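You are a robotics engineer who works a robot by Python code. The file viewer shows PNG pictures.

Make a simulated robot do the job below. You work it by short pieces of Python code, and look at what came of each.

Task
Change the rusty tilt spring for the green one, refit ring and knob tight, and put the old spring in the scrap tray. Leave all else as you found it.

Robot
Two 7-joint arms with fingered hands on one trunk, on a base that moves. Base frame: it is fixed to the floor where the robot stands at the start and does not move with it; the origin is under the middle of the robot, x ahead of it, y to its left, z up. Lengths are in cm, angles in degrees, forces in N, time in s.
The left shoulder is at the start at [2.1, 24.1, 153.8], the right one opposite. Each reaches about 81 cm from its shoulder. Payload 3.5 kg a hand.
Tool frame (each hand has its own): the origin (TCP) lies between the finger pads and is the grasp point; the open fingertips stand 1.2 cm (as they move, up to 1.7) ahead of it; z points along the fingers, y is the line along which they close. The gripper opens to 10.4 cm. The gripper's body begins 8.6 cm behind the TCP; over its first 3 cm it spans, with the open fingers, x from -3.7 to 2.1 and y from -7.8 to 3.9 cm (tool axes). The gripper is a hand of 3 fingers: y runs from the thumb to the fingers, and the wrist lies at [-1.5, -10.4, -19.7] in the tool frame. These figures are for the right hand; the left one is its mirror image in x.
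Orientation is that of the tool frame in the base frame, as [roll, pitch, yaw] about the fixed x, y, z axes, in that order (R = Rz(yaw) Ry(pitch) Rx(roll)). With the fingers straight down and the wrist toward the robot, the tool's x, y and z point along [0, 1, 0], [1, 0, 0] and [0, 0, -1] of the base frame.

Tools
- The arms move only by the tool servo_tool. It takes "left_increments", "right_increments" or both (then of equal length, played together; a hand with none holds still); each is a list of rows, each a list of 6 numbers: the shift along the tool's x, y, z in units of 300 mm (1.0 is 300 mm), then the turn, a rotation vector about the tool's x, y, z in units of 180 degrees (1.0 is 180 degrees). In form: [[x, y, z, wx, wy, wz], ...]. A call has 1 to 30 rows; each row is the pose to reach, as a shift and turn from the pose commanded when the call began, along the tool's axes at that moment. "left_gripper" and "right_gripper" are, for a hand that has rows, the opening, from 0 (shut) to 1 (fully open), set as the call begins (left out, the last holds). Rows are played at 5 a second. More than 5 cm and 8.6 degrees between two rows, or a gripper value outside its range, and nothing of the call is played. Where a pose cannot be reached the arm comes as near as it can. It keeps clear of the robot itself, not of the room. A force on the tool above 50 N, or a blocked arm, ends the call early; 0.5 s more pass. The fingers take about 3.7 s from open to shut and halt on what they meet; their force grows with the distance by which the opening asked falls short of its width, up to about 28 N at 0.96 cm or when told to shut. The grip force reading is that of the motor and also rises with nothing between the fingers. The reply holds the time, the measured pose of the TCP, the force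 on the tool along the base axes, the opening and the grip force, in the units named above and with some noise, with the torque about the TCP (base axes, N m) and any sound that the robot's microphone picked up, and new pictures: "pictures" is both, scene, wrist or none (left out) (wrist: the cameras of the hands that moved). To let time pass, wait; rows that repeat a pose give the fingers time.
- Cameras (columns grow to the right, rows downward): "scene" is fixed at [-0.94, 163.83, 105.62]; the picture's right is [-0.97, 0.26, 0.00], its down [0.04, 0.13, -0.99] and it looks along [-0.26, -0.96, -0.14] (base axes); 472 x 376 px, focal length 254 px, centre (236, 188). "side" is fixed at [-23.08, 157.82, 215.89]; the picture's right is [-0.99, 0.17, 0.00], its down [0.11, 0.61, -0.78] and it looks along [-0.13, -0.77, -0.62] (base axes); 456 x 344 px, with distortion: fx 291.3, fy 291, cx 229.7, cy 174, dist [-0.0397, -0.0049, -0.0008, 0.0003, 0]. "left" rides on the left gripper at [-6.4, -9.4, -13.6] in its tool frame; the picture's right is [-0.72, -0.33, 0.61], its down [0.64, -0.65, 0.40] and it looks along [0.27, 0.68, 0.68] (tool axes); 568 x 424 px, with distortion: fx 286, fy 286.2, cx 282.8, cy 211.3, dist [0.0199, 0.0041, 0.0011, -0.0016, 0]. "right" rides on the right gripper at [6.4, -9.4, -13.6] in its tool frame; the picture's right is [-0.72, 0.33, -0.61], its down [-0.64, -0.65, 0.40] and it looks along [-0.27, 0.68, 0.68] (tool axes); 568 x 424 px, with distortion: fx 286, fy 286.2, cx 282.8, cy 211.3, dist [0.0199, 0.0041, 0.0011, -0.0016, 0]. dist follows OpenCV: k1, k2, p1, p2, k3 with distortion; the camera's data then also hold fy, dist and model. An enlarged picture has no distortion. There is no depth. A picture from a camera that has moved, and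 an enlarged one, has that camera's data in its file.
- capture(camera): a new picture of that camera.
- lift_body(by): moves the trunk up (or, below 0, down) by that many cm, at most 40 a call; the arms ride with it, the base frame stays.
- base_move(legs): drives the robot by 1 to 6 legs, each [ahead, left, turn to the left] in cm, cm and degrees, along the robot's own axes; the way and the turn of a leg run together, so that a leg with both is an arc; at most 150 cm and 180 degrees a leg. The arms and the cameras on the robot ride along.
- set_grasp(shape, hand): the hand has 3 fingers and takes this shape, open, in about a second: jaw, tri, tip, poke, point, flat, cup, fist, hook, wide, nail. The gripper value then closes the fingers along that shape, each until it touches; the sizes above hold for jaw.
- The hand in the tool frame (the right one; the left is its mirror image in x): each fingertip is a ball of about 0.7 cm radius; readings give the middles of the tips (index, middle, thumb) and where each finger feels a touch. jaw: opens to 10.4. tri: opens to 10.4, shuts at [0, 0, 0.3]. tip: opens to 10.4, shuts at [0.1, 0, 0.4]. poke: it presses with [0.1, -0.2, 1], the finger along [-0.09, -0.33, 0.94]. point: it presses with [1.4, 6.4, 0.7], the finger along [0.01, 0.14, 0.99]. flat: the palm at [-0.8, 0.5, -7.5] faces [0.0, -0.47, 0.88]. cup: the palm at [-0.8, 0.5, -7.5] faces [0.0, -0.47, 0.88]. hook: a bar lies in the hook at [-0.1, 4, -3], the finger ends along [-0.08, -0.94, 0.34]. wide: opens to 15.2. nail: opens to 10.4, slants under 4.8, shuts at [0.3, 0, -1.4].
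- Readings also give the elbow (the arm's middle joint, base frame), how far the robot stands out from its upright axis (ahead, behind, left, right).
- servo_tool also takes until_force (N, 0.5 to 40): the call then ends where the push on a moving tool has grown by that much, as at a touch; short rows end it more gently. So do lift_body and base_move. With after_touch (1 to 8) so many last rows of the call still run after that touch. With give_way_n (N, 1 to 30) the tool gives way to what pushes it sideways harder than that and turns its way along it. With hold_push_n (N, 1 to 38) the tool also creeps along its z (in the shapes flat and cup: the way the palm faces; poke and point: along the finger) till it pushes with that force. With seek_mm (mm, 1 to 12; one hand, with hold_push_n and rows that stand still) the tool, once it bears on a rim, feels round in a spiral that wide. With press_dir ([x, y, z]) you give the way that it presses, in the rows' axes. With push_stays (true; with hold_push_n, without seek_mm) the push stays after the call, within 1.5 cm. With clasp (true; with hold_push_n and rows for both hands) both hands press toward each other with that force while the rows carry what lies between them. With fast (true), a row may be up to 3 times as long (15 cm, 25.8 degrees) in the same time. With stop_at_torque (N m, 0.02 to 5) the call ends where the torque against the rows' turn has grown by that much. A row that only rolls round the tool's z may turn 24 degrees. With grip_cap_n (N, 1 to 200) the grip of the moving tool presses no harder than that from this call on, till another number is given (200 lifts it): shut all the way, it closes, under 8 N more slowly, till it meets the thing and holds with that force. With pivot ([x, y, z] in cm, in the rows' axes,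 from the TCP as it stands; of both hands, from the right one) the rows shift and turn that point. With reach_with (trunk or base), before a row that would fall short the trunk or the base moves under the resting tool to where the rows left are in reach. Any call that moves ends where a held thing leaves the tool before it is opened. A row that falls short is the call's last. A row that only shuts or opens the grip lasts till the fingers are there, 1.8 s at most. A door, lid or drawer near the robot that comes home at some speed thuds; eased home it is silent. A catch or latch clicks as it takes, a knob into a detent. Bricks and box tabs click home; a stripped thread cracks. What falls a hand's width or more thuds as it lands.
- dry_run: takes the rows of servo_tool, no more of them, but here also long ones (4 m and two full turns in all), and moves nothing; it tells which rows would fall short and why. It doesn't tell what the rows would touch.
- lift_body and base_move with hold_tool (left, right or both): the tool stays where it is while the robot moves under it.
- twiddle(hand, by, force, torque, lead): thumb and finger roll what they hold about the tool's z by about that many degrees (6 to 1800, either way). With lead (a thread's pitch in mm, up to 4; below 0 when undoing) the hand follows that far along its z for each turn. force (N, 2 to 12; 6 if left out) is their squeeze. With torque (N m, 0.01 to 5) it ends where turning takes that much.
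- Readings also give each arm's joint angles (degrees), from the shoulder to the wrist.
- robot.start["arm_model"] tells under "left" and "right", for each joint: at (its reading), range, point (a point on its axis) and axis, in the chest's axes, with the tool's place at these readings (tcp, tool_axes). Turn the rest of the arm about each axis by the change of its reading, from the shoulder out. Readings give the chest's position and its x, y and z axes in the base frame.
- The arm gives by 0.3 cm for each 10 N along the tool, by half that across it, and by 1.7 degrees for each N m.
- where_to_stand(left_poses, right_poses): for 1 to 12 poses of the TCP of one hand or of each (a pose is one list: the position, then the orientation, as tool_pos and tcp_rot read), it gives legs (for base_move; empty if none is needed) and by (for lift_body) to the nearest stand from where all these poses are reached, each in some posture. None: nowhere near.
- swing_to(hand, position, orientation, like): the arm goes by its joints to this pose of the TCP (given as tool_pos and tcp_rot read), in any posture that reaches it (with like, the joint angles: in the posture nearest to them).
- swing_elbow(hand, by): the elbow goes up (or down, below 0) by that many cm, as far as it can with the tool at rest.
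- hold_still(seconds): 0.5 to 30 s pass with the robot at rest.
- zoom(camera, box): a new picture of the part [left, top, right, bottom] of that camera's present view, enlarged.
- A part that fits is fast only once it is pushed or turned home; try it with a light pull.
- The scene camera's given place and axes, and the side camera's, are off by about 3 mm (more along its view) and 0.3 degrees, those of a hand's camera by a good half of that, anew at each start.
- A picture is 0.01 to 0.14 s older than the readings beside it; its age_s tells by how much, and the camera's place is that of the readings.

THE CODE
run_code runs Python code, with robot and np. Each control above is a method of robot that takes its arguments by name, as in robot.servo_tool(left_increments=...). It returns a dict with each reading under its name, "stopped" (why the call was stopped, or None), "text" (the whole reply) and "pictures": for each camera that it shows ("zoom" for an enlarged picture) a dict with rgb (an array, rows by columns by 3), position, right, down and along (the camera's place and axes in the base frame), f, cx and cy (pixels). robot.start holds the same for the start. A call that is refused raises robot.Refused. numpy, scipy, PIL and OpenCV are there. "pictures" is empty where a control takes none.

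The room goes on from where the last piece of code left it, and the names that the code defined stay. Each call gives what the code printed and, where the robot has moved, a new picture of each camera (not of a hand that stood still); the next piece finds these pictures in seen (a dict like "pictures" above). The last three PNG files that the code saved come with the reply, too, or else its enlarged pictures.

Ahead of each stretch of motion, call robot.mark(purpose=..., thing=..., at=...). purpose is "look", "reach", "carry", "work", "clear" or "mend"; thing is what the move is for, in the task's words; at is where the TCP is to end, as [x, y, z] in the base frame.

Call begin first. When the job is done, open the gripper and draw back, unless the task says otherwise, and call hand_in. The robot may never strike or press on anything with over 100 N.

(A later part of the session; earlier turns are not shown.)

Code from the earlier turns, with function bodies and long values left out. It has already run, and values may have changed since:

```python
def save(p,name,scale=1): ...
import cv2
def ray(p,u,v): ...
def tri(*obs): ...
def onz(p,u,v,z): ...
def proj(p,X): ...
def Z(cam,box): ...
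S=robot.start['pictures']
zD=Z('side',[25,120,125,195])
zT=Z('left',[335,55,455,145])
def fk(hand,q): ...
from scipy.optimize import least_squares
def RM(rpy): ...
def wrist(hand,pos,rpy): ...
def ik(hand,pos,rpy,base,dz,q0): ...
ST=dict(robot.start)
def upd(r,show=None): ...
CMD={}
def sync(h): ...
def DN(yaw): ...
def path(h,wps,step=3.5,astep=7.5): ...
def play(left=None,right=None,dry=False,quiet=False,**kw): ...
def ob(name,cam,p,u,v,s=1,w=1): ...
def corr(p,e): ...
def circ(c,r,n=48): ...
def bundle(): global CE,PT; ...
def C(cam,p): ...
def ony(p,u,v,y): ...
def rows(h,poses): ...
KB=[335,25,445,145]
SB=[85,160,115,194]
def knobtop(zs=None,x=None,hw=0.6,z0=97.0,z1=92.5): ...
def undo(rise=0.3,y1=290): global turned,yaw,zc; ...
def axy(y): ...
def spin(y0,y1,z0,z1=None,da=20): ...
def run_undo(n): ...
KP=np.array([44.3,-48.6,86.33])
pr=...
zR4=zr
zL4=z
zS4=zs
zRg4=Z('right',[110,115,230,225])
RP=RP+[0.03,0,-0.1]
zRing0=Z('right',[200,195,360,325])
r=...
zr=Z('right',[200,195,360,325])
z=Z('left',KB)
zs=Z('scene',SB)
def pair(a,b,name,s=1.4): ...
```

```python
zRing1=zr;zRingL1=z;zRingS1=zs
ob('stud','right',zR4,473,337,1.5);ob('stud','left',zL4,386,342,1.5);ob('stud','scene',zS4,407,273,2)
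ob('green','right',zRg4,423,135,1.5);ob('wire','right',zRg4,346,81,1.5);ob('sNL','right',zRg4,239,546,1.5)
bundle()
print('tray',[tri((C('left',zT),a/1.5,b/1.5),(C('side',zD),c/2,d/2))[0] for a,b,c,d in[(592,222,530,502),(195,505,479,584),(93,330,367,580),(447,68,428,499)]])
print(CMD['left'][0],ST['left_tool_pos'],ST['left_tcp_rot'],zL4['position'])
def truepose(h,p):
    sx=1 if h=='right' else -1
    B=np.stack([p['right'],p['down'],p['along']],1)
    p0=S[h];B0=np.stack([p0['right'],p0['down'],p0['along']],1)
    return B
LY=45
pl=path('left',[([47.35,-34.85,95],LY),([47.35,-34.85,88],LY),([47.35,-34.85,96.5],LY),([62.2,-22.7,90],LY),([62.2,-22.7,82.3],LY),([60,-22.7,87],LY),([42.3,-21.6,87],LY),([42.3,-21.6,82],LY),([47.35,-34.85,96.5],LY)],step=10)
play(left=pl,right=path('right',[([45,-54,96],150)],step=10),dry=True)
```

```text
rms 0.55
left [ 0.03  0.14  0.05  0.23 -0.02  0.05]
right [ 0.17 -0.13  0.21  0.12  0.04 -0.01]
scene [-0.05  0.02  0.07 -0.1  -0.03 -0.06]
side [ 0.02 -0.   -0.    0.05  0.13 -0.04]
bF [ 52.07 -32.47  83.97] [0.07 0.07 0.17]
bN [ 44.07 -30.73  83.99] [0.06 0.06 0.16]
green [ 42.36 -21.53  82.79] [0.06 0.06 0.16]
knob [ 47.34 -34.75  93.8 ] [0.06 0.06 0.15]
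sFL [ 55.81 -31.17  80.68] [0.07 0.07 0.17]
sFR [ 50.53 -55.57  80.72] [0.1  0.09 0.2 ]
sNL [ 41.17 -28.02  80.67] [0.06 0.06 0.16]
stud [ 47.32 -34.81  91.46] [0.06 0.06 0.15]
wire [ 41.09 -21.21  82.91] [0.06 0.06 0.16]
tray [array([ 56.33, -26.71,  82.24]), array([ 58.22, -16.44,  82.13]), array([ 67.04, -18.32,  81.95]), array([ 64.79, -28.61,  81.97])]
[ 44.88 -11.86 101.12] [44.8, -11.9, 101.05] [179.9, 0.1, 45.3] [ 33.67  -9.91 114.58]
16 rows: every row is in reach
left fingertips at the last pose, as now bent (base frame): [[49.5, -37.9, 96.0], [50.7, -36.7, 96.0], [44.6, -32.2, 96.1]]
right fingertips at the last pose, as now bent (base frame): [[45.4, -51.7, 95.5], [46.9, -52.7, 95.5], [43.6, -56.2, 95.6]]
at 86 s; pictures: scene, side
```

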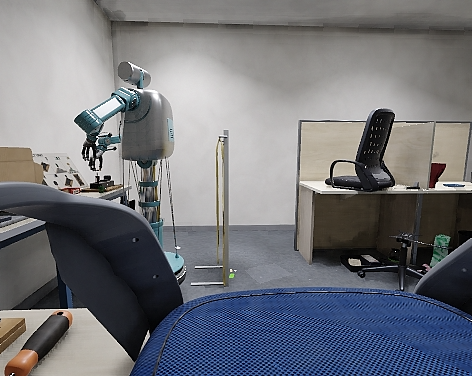

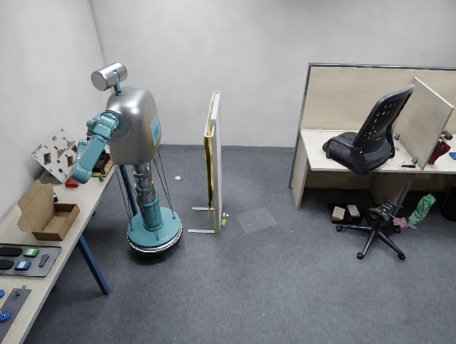

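```python
SP=np.array([47.36,-34.8,88.15])
robot.mark(purpose='reach',thing='rusty spring',at=SP.tolist())
PARK=np.array([45,-54,95.5])
pr=path('right',[(PARK,150)],step=2.8)
pl=path('left',[(SP+[-0.2,2.5,7.5],LY),(SP+[0,0,4.6],LY,2),(SP,LY,1.2)],step=2.7)
r=play(pl,pr,left_gripper=0.52)
zl=Z('left',[215,195,385,335]);zs=Z('scene',SB);zr=Z('right',[130,80,290,210])
pair(zl,zs,'a.png');save(zr,'b.png',1.5)
```

```text
t 89.7 stopped None | tool_pos=[47.39, -34.94, 88.16] tcp_rot=[-179.9, 0.0, 44.8] contact_force=[-0.3, -0.1, 0.1] ft_torque=[0.01, -0.01, 0.04] width=5.43 gripper_force=0.1
    left_fingertips: [[-0.6, 3.35, 0.4], [1.12, 3.43, 0.35], [-0.02, -3.46, 0.32]]
    left joints allow a turn about the tool's z of: [110.0, -40.0]
t 89.7 stopped None | tool_pos=[45.03, -54.1, 95.51] tcp_rot=[179.9, 0.1, 150.1] contact_force=[-0.7, 0.0, 0.0] ft_torque=[-0.03, 0.01, 0.02] width=3.28 gripper_force=10.2
    right_fingertips: [[0.65, 2.22, 0.44], [-1.1, 2.2, 0.38], [-0.02, -2.54, 0.39]]
    right_touch: [[0.49, 1.76, 0.44], [-0.76, 1.67, 0.37], [0.11, -1.96, 0.3]]
    right joints allow a turn about the tool's z of: [20.0, -150.0]
at 90 s; pictures: scene, right, left, side, a.png, b.png
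```

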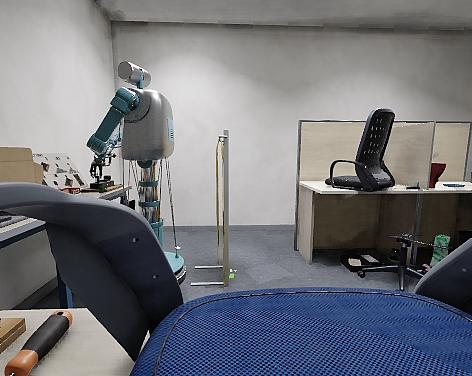

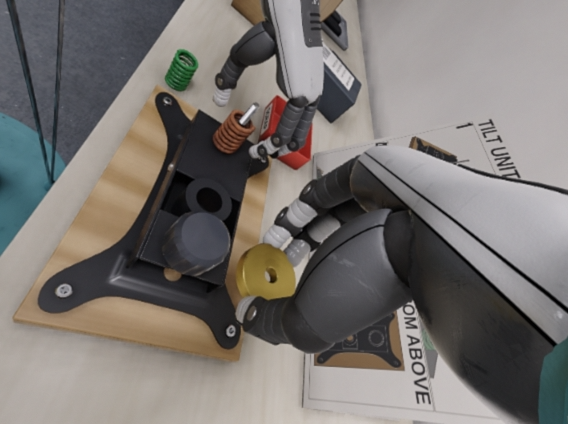

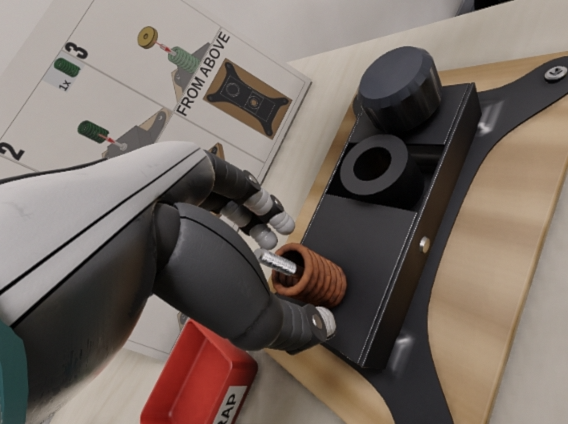

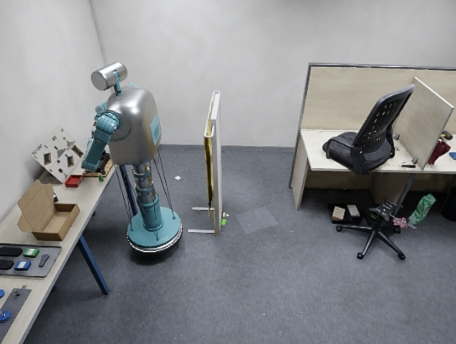

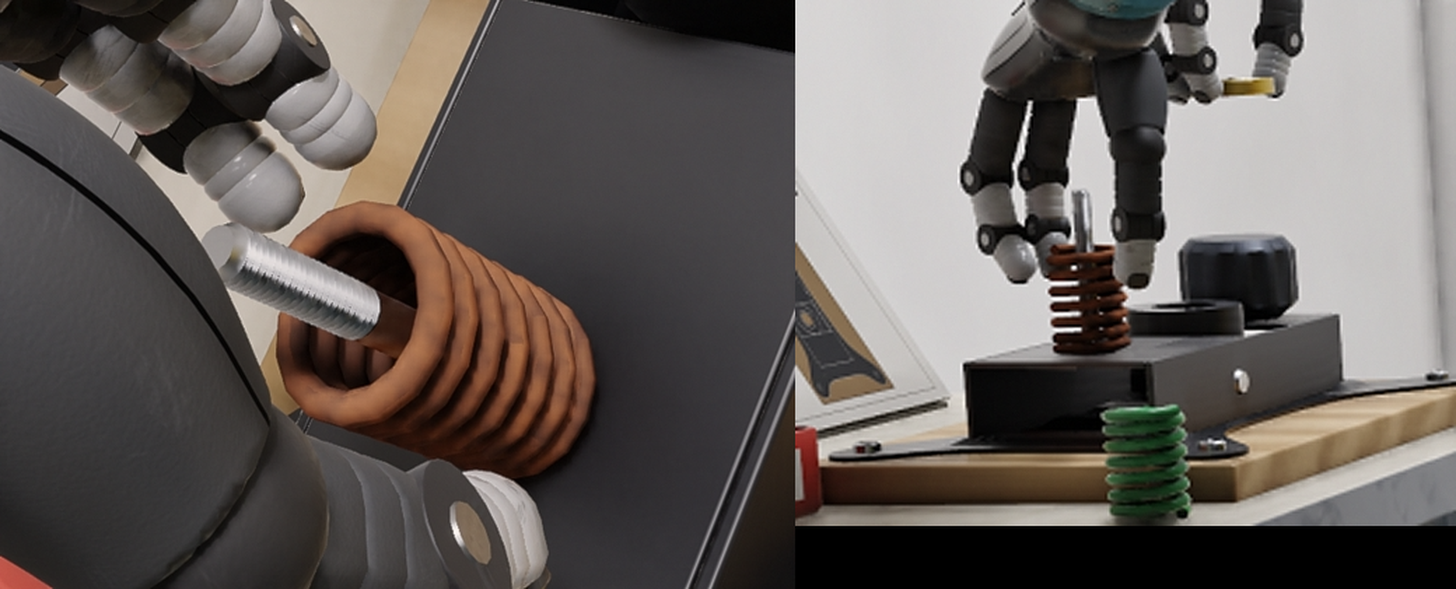

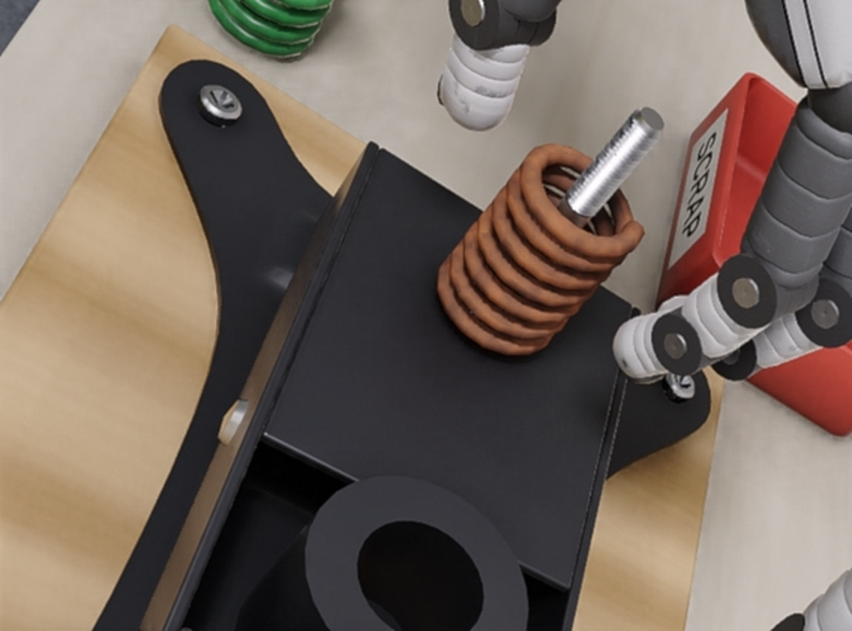

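```python
zOldL=zl;zOldR=zr;zOldS=zs;zKnobL=Z('left',[335,30,465,140]);zKnobR=Z('right',[145,195,255,290])
r=play(left=[CMD['left']]*7,left_gripper=0.0,grip_cap_n=10)
if r['left_gripper_force']>5:
    robot.mark(purpose='carry',thing='rusty spring',at=[61.6,-22.5,82.7])
    r=play(left=path('left',[(SP+[0,0,1.2],None,0.4),(SP+[0,0,8.8],None,1.0)]),until_force=7)
zl=Z('left',[215,195,385,335]);zs=Z('scene',SB);zr=Z('right',[170,50,330,180])
pair(zl,zs,'a.png');save(zr,'b.png',1.5)
```

```text
t 92.6 stopped None | tool_pos=[47.41, -34.94, 88.16] tcp_rot=[-179.9, 0.0, 44.8] contact_force=[0.8, -0.8, -0.1] ft_torque=[0.01, -0.03, 0.02] width=2.28 gripper_force=10.1
    left_mean force: [-0.01, 0.04, 0.26]
    left_fingertips: [[-0.63, 1.82, 0.38], [1.09, 1.76, 0.42], [-0.09, -2.22, 0.31]]
    left_touch: [[-0.53, 1.33, 0.41], [0.98, 1.3, 0.34], [0.09, -1.67, 0.34]]
    left joints allow a turn about the tool's z of: [110.0, -40.0]
t 96.7 stopped None | tool_pos=[47.27, -34.76, 96.73] tcp_rot=[-179.9, 0.0, 44.8] contact_force=[0.1, -0.3, -1.1] ft_torque=[-0.02, -0.03, -0.01] width=2.28 gripper_force=9.7
    left_fingertips: [[-0.63, 1.82, 0.38], [1.09, 1.76, 0.42], [-0.09, -2.22, 0.31]]
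    left_touch: [[-0.51, 1.28, 0.3], [1.05, 1.29, 0.39], [0.1, -1.72, 0.26]]
    left joints allow a turn about the tool's z of: [140.0, -50.0]
at 97 s; pictures: scene, left, side, a.png, b.png
```

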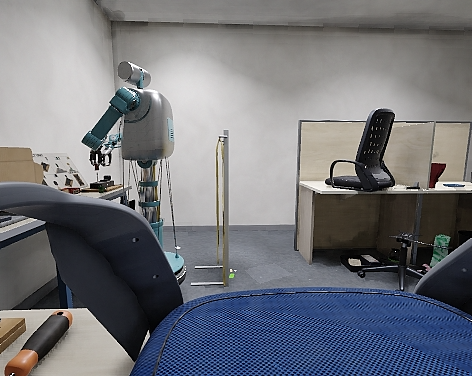

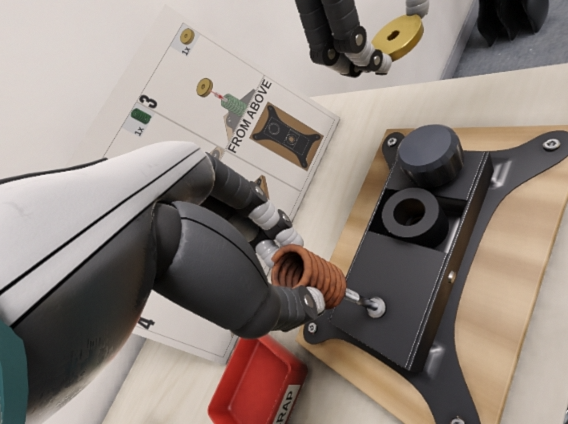

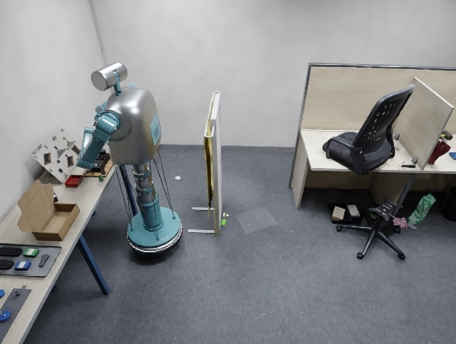

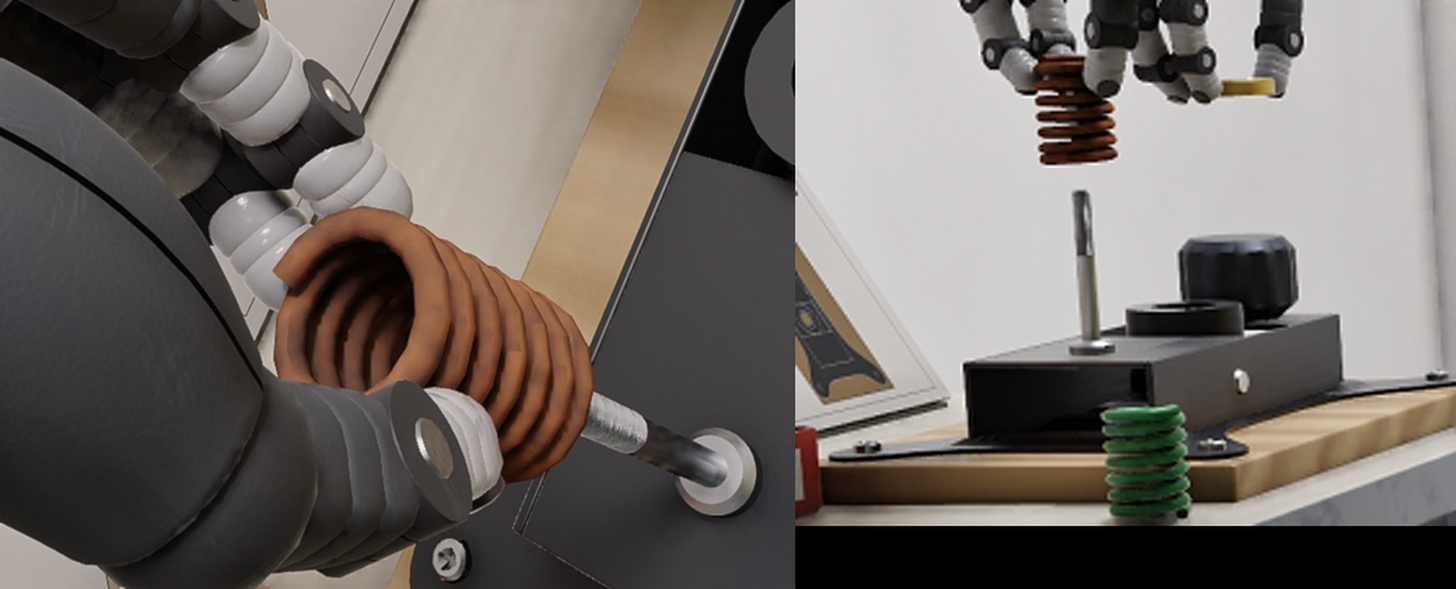

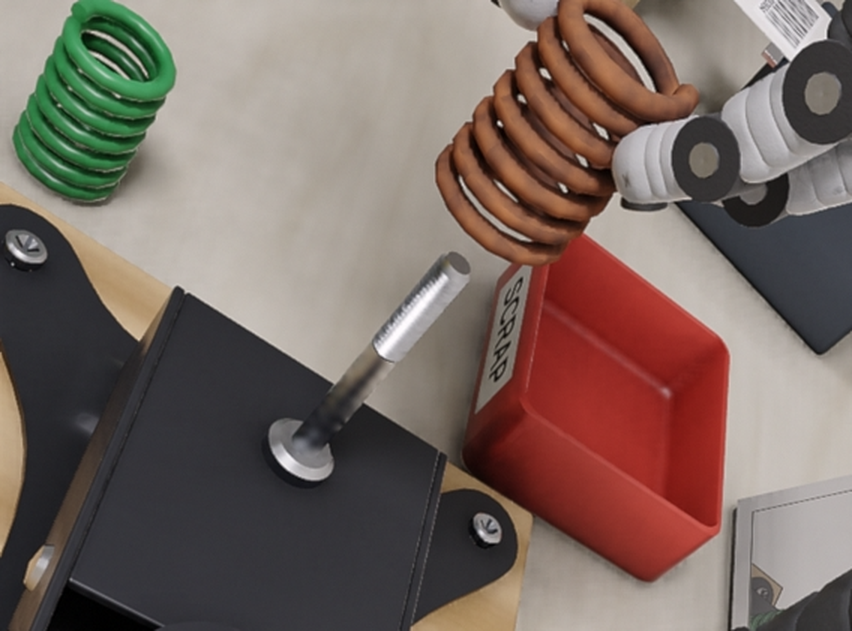

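```python
zOldL2=zl;zOldR2=zr;zOldS2=zs
TP=np.array([61.5,-22.4,82.6])
pl=path('left',[([51,-31.5,96.6],LY),([58.5,-25,92],LY),(TP+[-0.3,-0.3,5.5],LY),(TP+[0,0,1.0],LY,1.6)],step=3)
r=play(left=pl,quiet=True)
r=play(left=path('left',[(TP+[0,0,-0.8],LY)],step=0.25),until_force=2.5)
zr=Z('right',[230,70,340,180]);zs=Z('scene',[65,164,100,200]);pair(zr,zs,'a.png')
```

```text
t 100.9 stopped stopped in row 5 (left hand): the force on the tool changed by as much as was asked; the commanded pose now lies on the row's line, as far along as the tool got | tool_pos=[61.47, -22.57, 82.75] tcp_rot=[-179.9, 0.0, 44.8] contact_force=[-0.1, 0.0, 0.2] ft_torque=[-0.04, 0.0, 0.01] width=2.26 gripper_force=9.6
    left_fingertips: [[-0.59, 1.81, 0.45], [1.1, 1.63, 0.4], [-0.06, -2.21, 0.33]]
    left_touch: [[-0.53, 1.39, 0.42], [0.93, 1.24, 0.43], [0.02, -1.75, 0.38]]
    left joints allow a turn about the tool's z of: [20.0, -90.0]
    stopped in row 5 (left hand): the force on the tool changed by as much as was asked; the commanded pose now lies on the row's line, as far along as the tool got
at 101 s; pictures: scene, left, side, a.png
```

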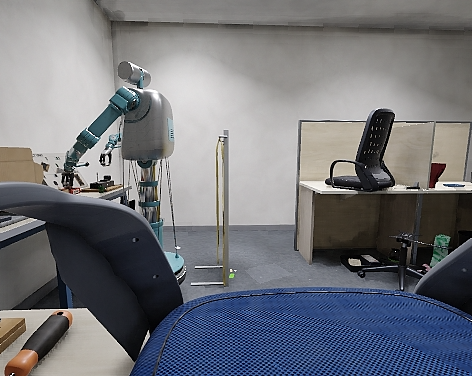

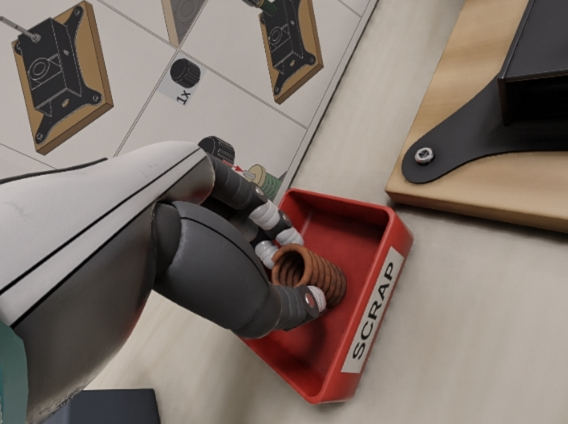

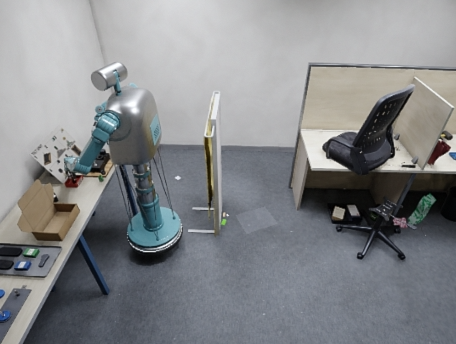

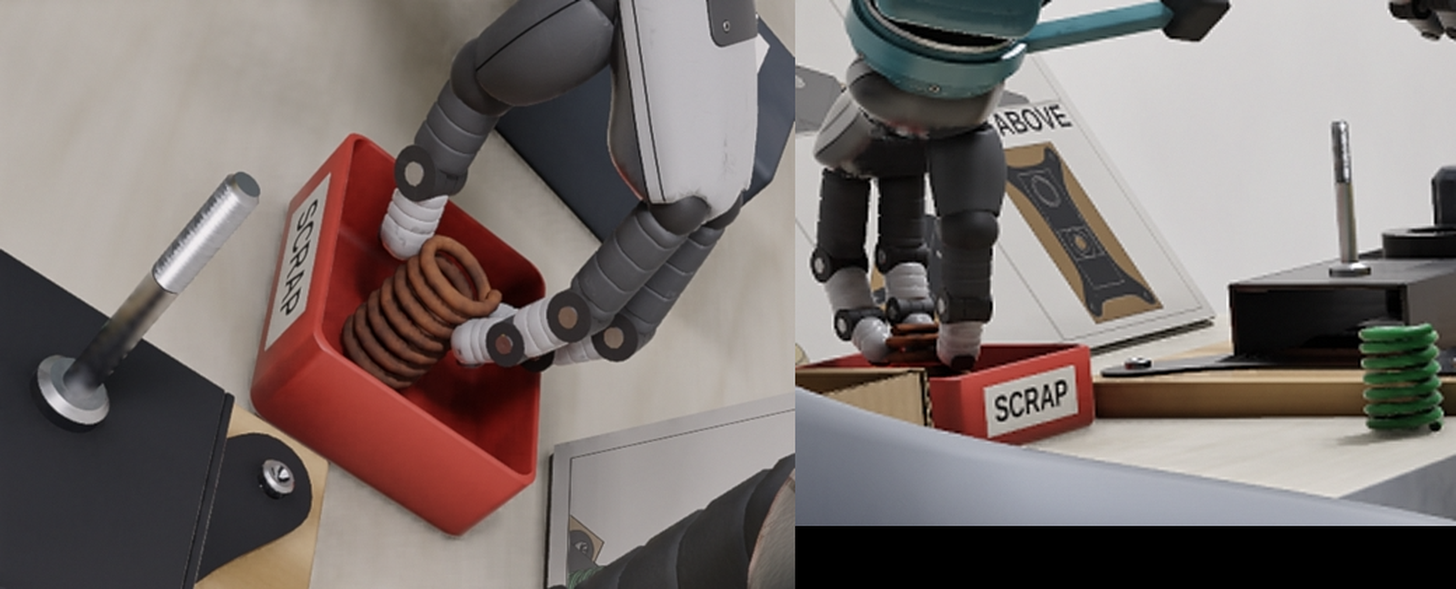

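```python
CMD['left']=(np.r_[TP[:2],82.72],DN(LY))
GP=np.array([42.36,-21.57,82.25])
robot.mark(purpose='reach',thing='green spring',at=GP.tolist())
pl=[CMD['left']]+path('left',[(TP+[0,0,3.6],LY,1.3),([57,-22.2,87.3],LY),(GP+[2,0,4.8],LY),(GP+[0,0,3],LY,1.4),(GP,LY,1.0)],step=3.2)
r=play(left=pl,left_gripper=0.48)
zl=Z('left',[215,195,385,335]);pair(zOldL,zl,'a.png')
```

```text
t 105.3 stopped None | tool_pos=[42.27, -21.57, 82.24] tcp_rot=[-179.9, 0.0, 44.8] contact_force=[-0.1, -0.3, 0.5] ft_torque=[0.0, 0.01, -0.01] width=4.94 gripper_force=0.1
    left_fingertips: [[-0.58, 3.24, 0.34], [1.11, 3.15, 0.4], [-0.01, -3.28, 0.24]]
    left joints allow a turn about the tool's z of: [50.0, -70.0]
at 105 s; pictures: scene, left, side, a.png
```

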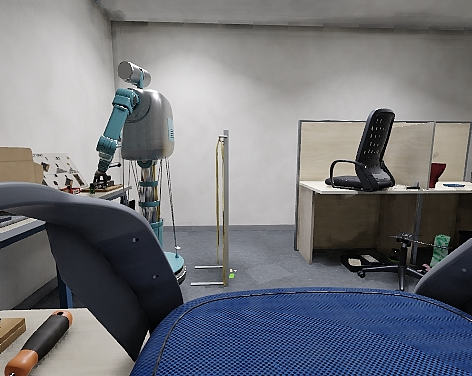

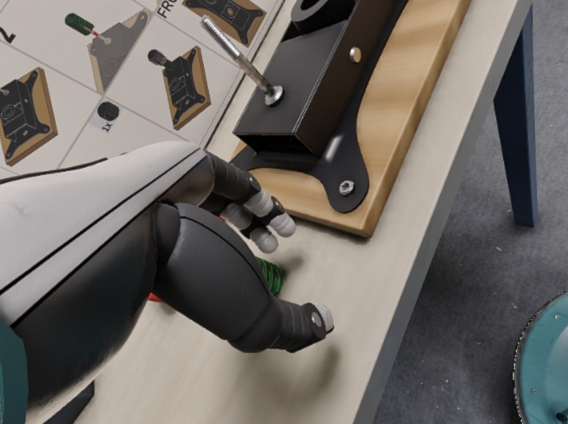

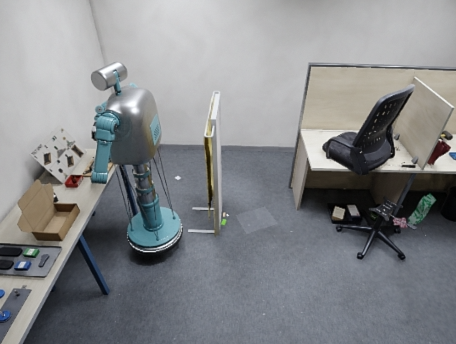

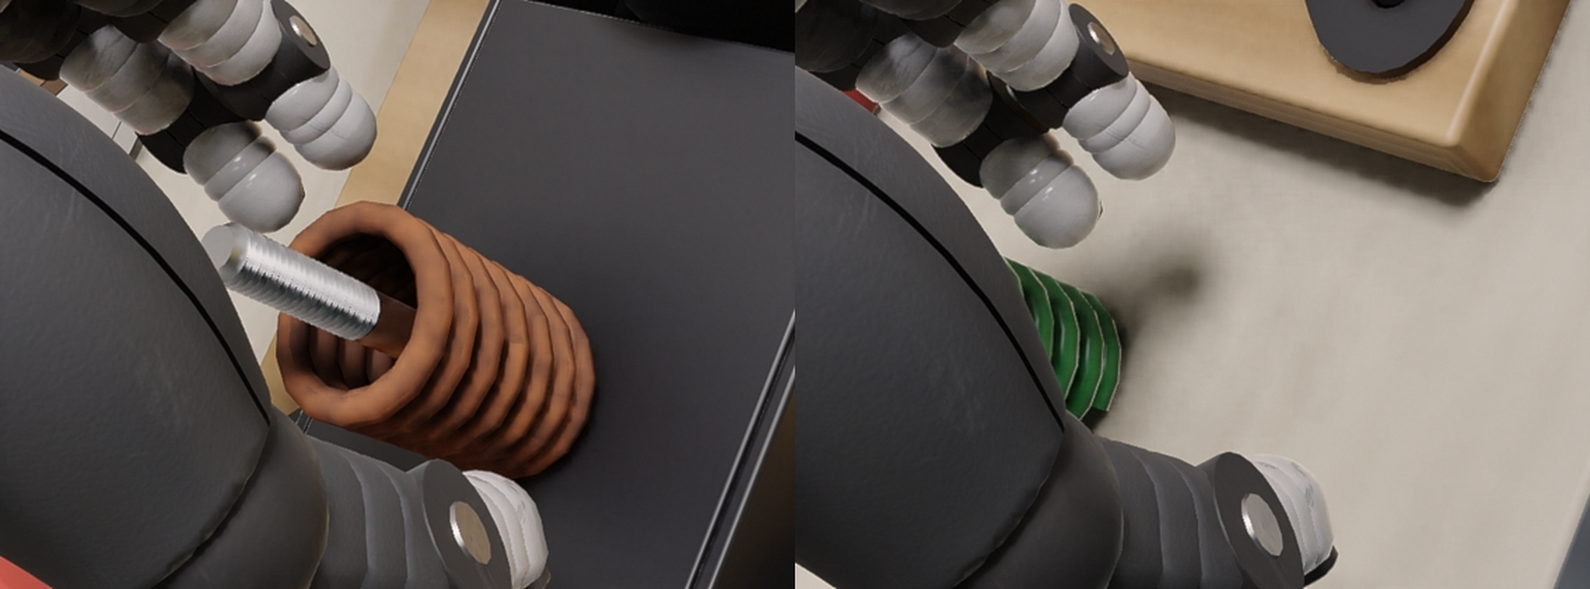

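```python
zr=Z('right',[150,20,330,155]);zs=Z('scene',[65,164,110,200]);zd=Z('side',[55,150,115,195])
save(zr,'a.png',2);save(zs,'b.png',2);save(zd,'c.png',2)
print(proj(C('right',zr),[PT['green']])*2,proj(C('scene',zs),[PT['green']])*2)
```

```text
[[238.71184806 249.24213104]] [[757.04336452 475.30465362]]
at 105 s; pictures: a.png, b.png, c.png
```

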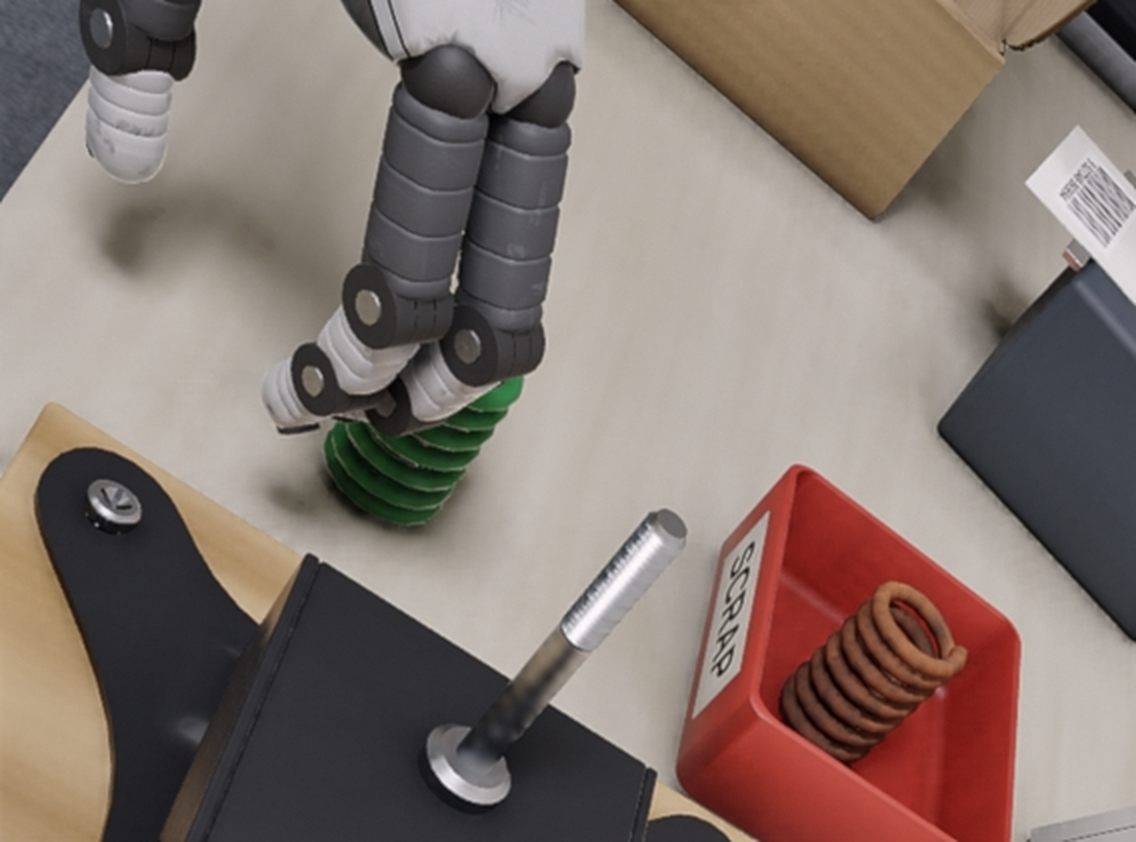

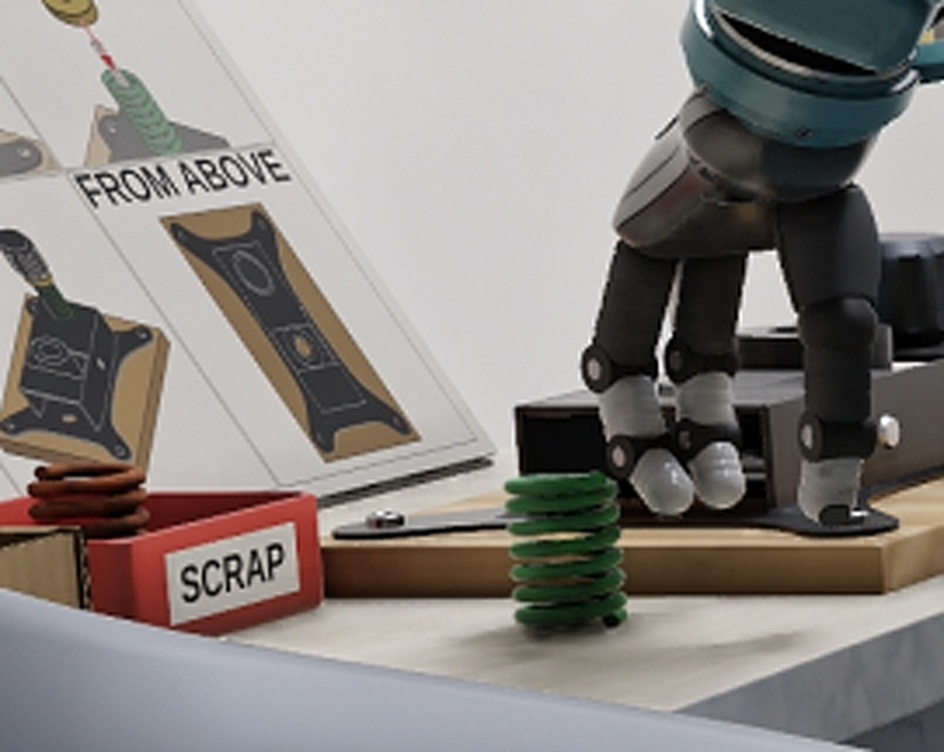

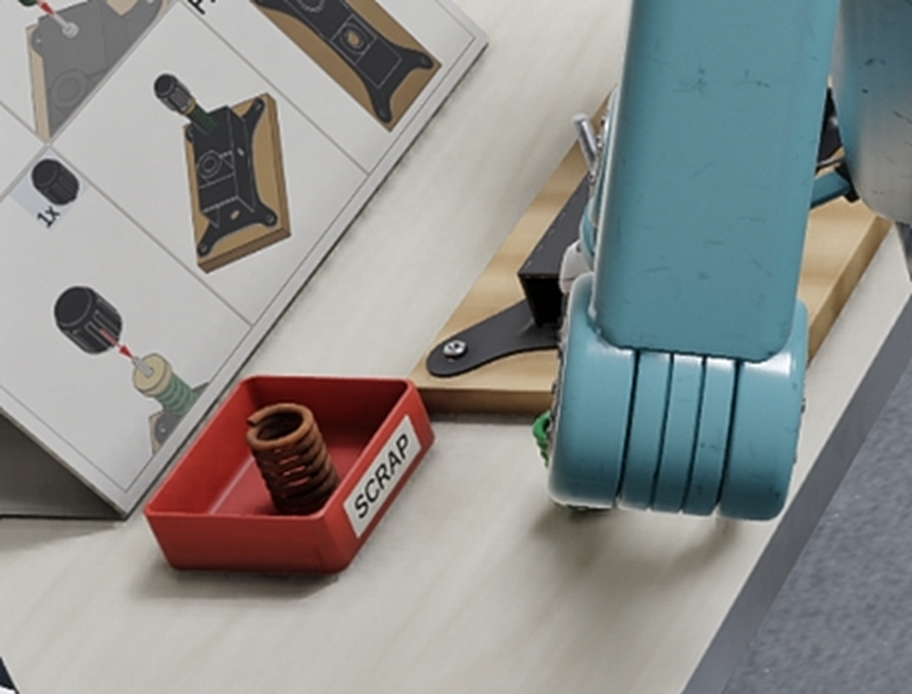

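```python
qr=C('right',zr);qs=C('scene',zs);ql=C('left',zl)
def f(x):
    b=circ([x[0],x[1],78.45],1.58,180);a=proj(qr,b)*2;l=proj(ql,b)*1.4
    s=proj(qs,[[x[0],x[1],82.8]])[0]*2
    return [a[:,0].min()-324,a[:,1].max()-526,s[0]-561,(l[:,0].max()-(1122-795))*.7]
s=least_squares(f,[47,-21]);print(s.x,s.fun)
G2=s.x
def overlay(p,q,curves,s=2):
    im=cv2.resize(p['rgb'],None,fx=s,fy=s,interpolation=cv2.INTER_CUBIC)
    for c in curves:
        uv=proj(q,c)*s
        cv2.polylines(im,[np.round(uv*16).astype(np.int32)],True,(255,0,255),1,cv2.LINE_AA,4)
    return {'rgb':im}
cv=[circ([*G2,78.45],1.58),circ([*G2,82.8],1.58)]
pair(overlay(zr,qr,cv,1.4),overlay(zl,ql,cv,1.4),'a.png',1)
print(CMD['left'][1].T@(np.r_[G2,82.25]-CMD['left'][0]))
```

```text
[ 47.78855841 -20.73518931] [-0.55671868  0.1486442  -0.34816644 -0.22594029]
[4.42887076e+00 3.24827016e+00 3.97798366e-16]
at 105 s; pictures: a.png
```

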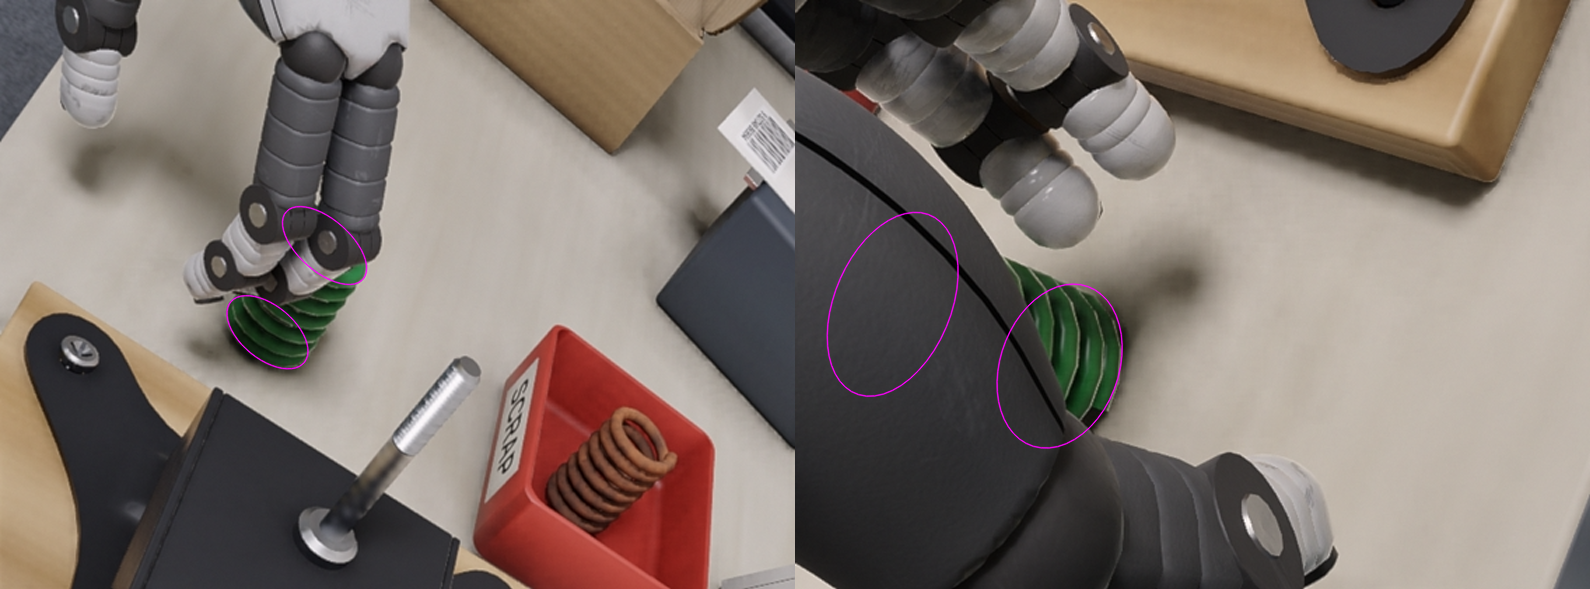

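```python
GP2=np.array([G2[0],G2[1]-0.08,82.25])
robot.mark(purpose='reach',thing='green spring',at=GP2.tolist())
Rl=DN(LY)
pl=path('left',[(GP2-Rl[:,0]*4.4-Rl[:,1]*0.6,LY),(GP2-Rl[:,0]*3.7,LY),(GP2,LY)],step=1.0)
r=play(left=pl,left_gripper=0.53)
zl=Z('left',[215,195,385,335]);pair(zOldL,zl,'a.png')
```

```text
t 107.3 stopped None | tool_pos=[47.69, -20.78, 82.35] tcp_rot=[-179.9, 0.0, 44.8] contact_force=[-0.6, -0.2, 0.1] ft_torque=[-0.03, 0.0, 0.01] width=5.36 gripper_force=0.1
    left_fingertips: [[-0.52, 3.38, 0.39], [1.21, 3.37, 0.38], [-0.01, -3.63, 0.14]]
    left joints allow a turn about the tool's z of: [40.0, -70.0]
at 107 s; pictures: scene, left, side, a.png
```

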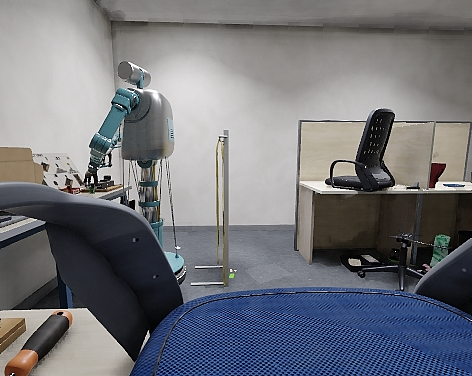

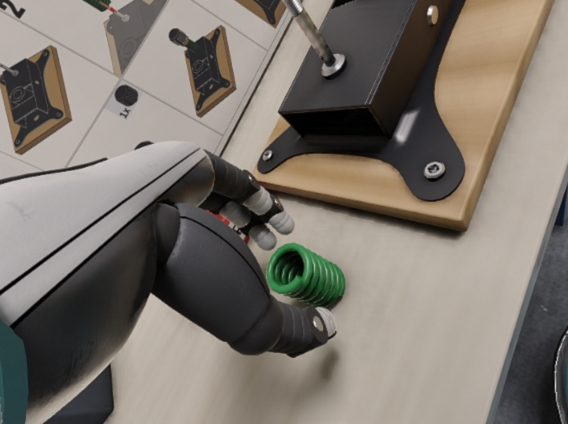

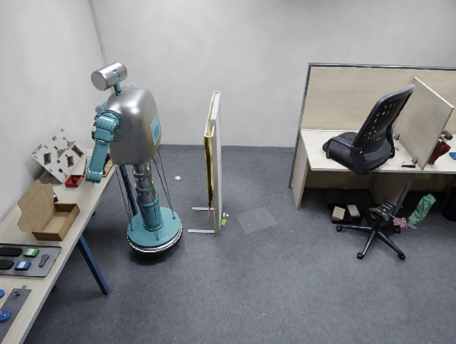

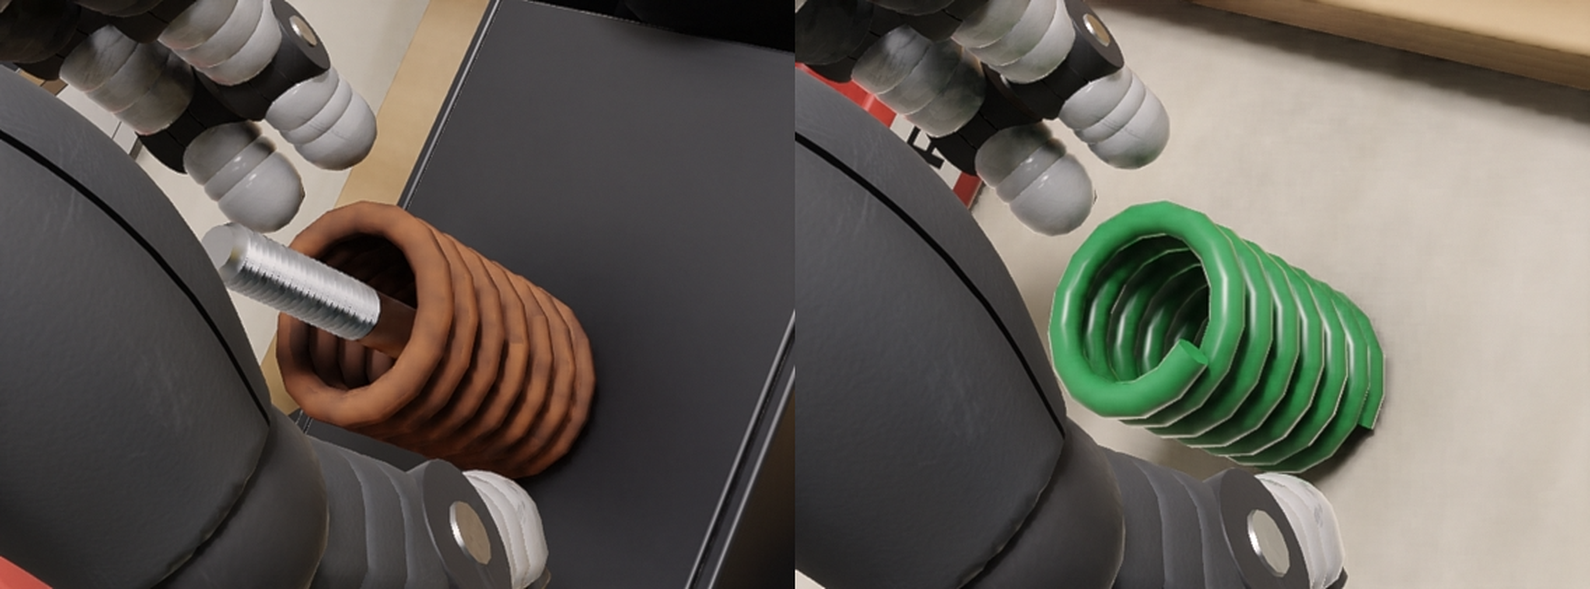

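```python
r=play(left=[CMD['left']]*5,left_gripper=0.0,grip_cap_n=10)
if r['left_gripper_force']>5 and r['left_width']>1.8:
    robot.mark(purpose='carry',thing='green spring',at=SP.tolist())
    r=play(left=path('left',[(GP2+[0,0,1.5],LY,0.8),(GP2+[0,-2,8],LY),([47.5,-28,95],LY),([47.4,-31.5,96.9],LY),(SP+[0,0,8.6],LY,1.7)],step=2.8))
zl=Z('left',[215,195,385,335]);zs=Z('scene',SB);zr=Z('right',[170,50,330,180])
pair(zOldL2,zl,'a.png');pair(zOldR2,zr,'b.png');pair(zOldS2,zs,'c.png')
```

```text
t 109.9 stopped None | tool_pos=[47.67, -20.81, 82.37] tcp_rot=[-179.9, 0.0, 44.8] contact_force=[1.5, 0.1, 0.0] ft_torque=[0.01, 0.01, 0.01] width=2.44 gripper_force=7.1
    left_mean force: [-0.14, 0.11, 0.14]
    left_fingertips: [[-0.64, 1.69, 0.41], [1.07, 1.73, 0.33], [0.03, -2.32, 0.27]]
    left_touch: [[-0.41, 1.16, 0.48], [0.96, 1.32, 0.43], [0.07, -1.77, 0.34]]
    left joints allow a turn about the tool's z of: [40.0, -70.0]
t 112.7 stopped None | tool_pos=[47.33, -34.97, 96.99] tcp_rot=[-179.8, -0.1, 44.8] contact_force=[-0.4, 0.2, -1.4] ft_torque=[0.02, 0.0, -0.02] width=2.35 gripper_force=10.3
    left_fingertips: [[-0.68, 1.64, 0.4], [1.07, 1.73, 0.33], [0.03, -2.32, 0.27]]
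    left_touch: [[-0.55, 1.18, 0.38], [0.79, 1.24, 0.37], [0.07, -1.78, 0.31]]
    left joints allow a turn about the tool's z of: [140.0, -40.0]
at 113 s; pictures: scene, left, side, a.png, b.png, c.png
```

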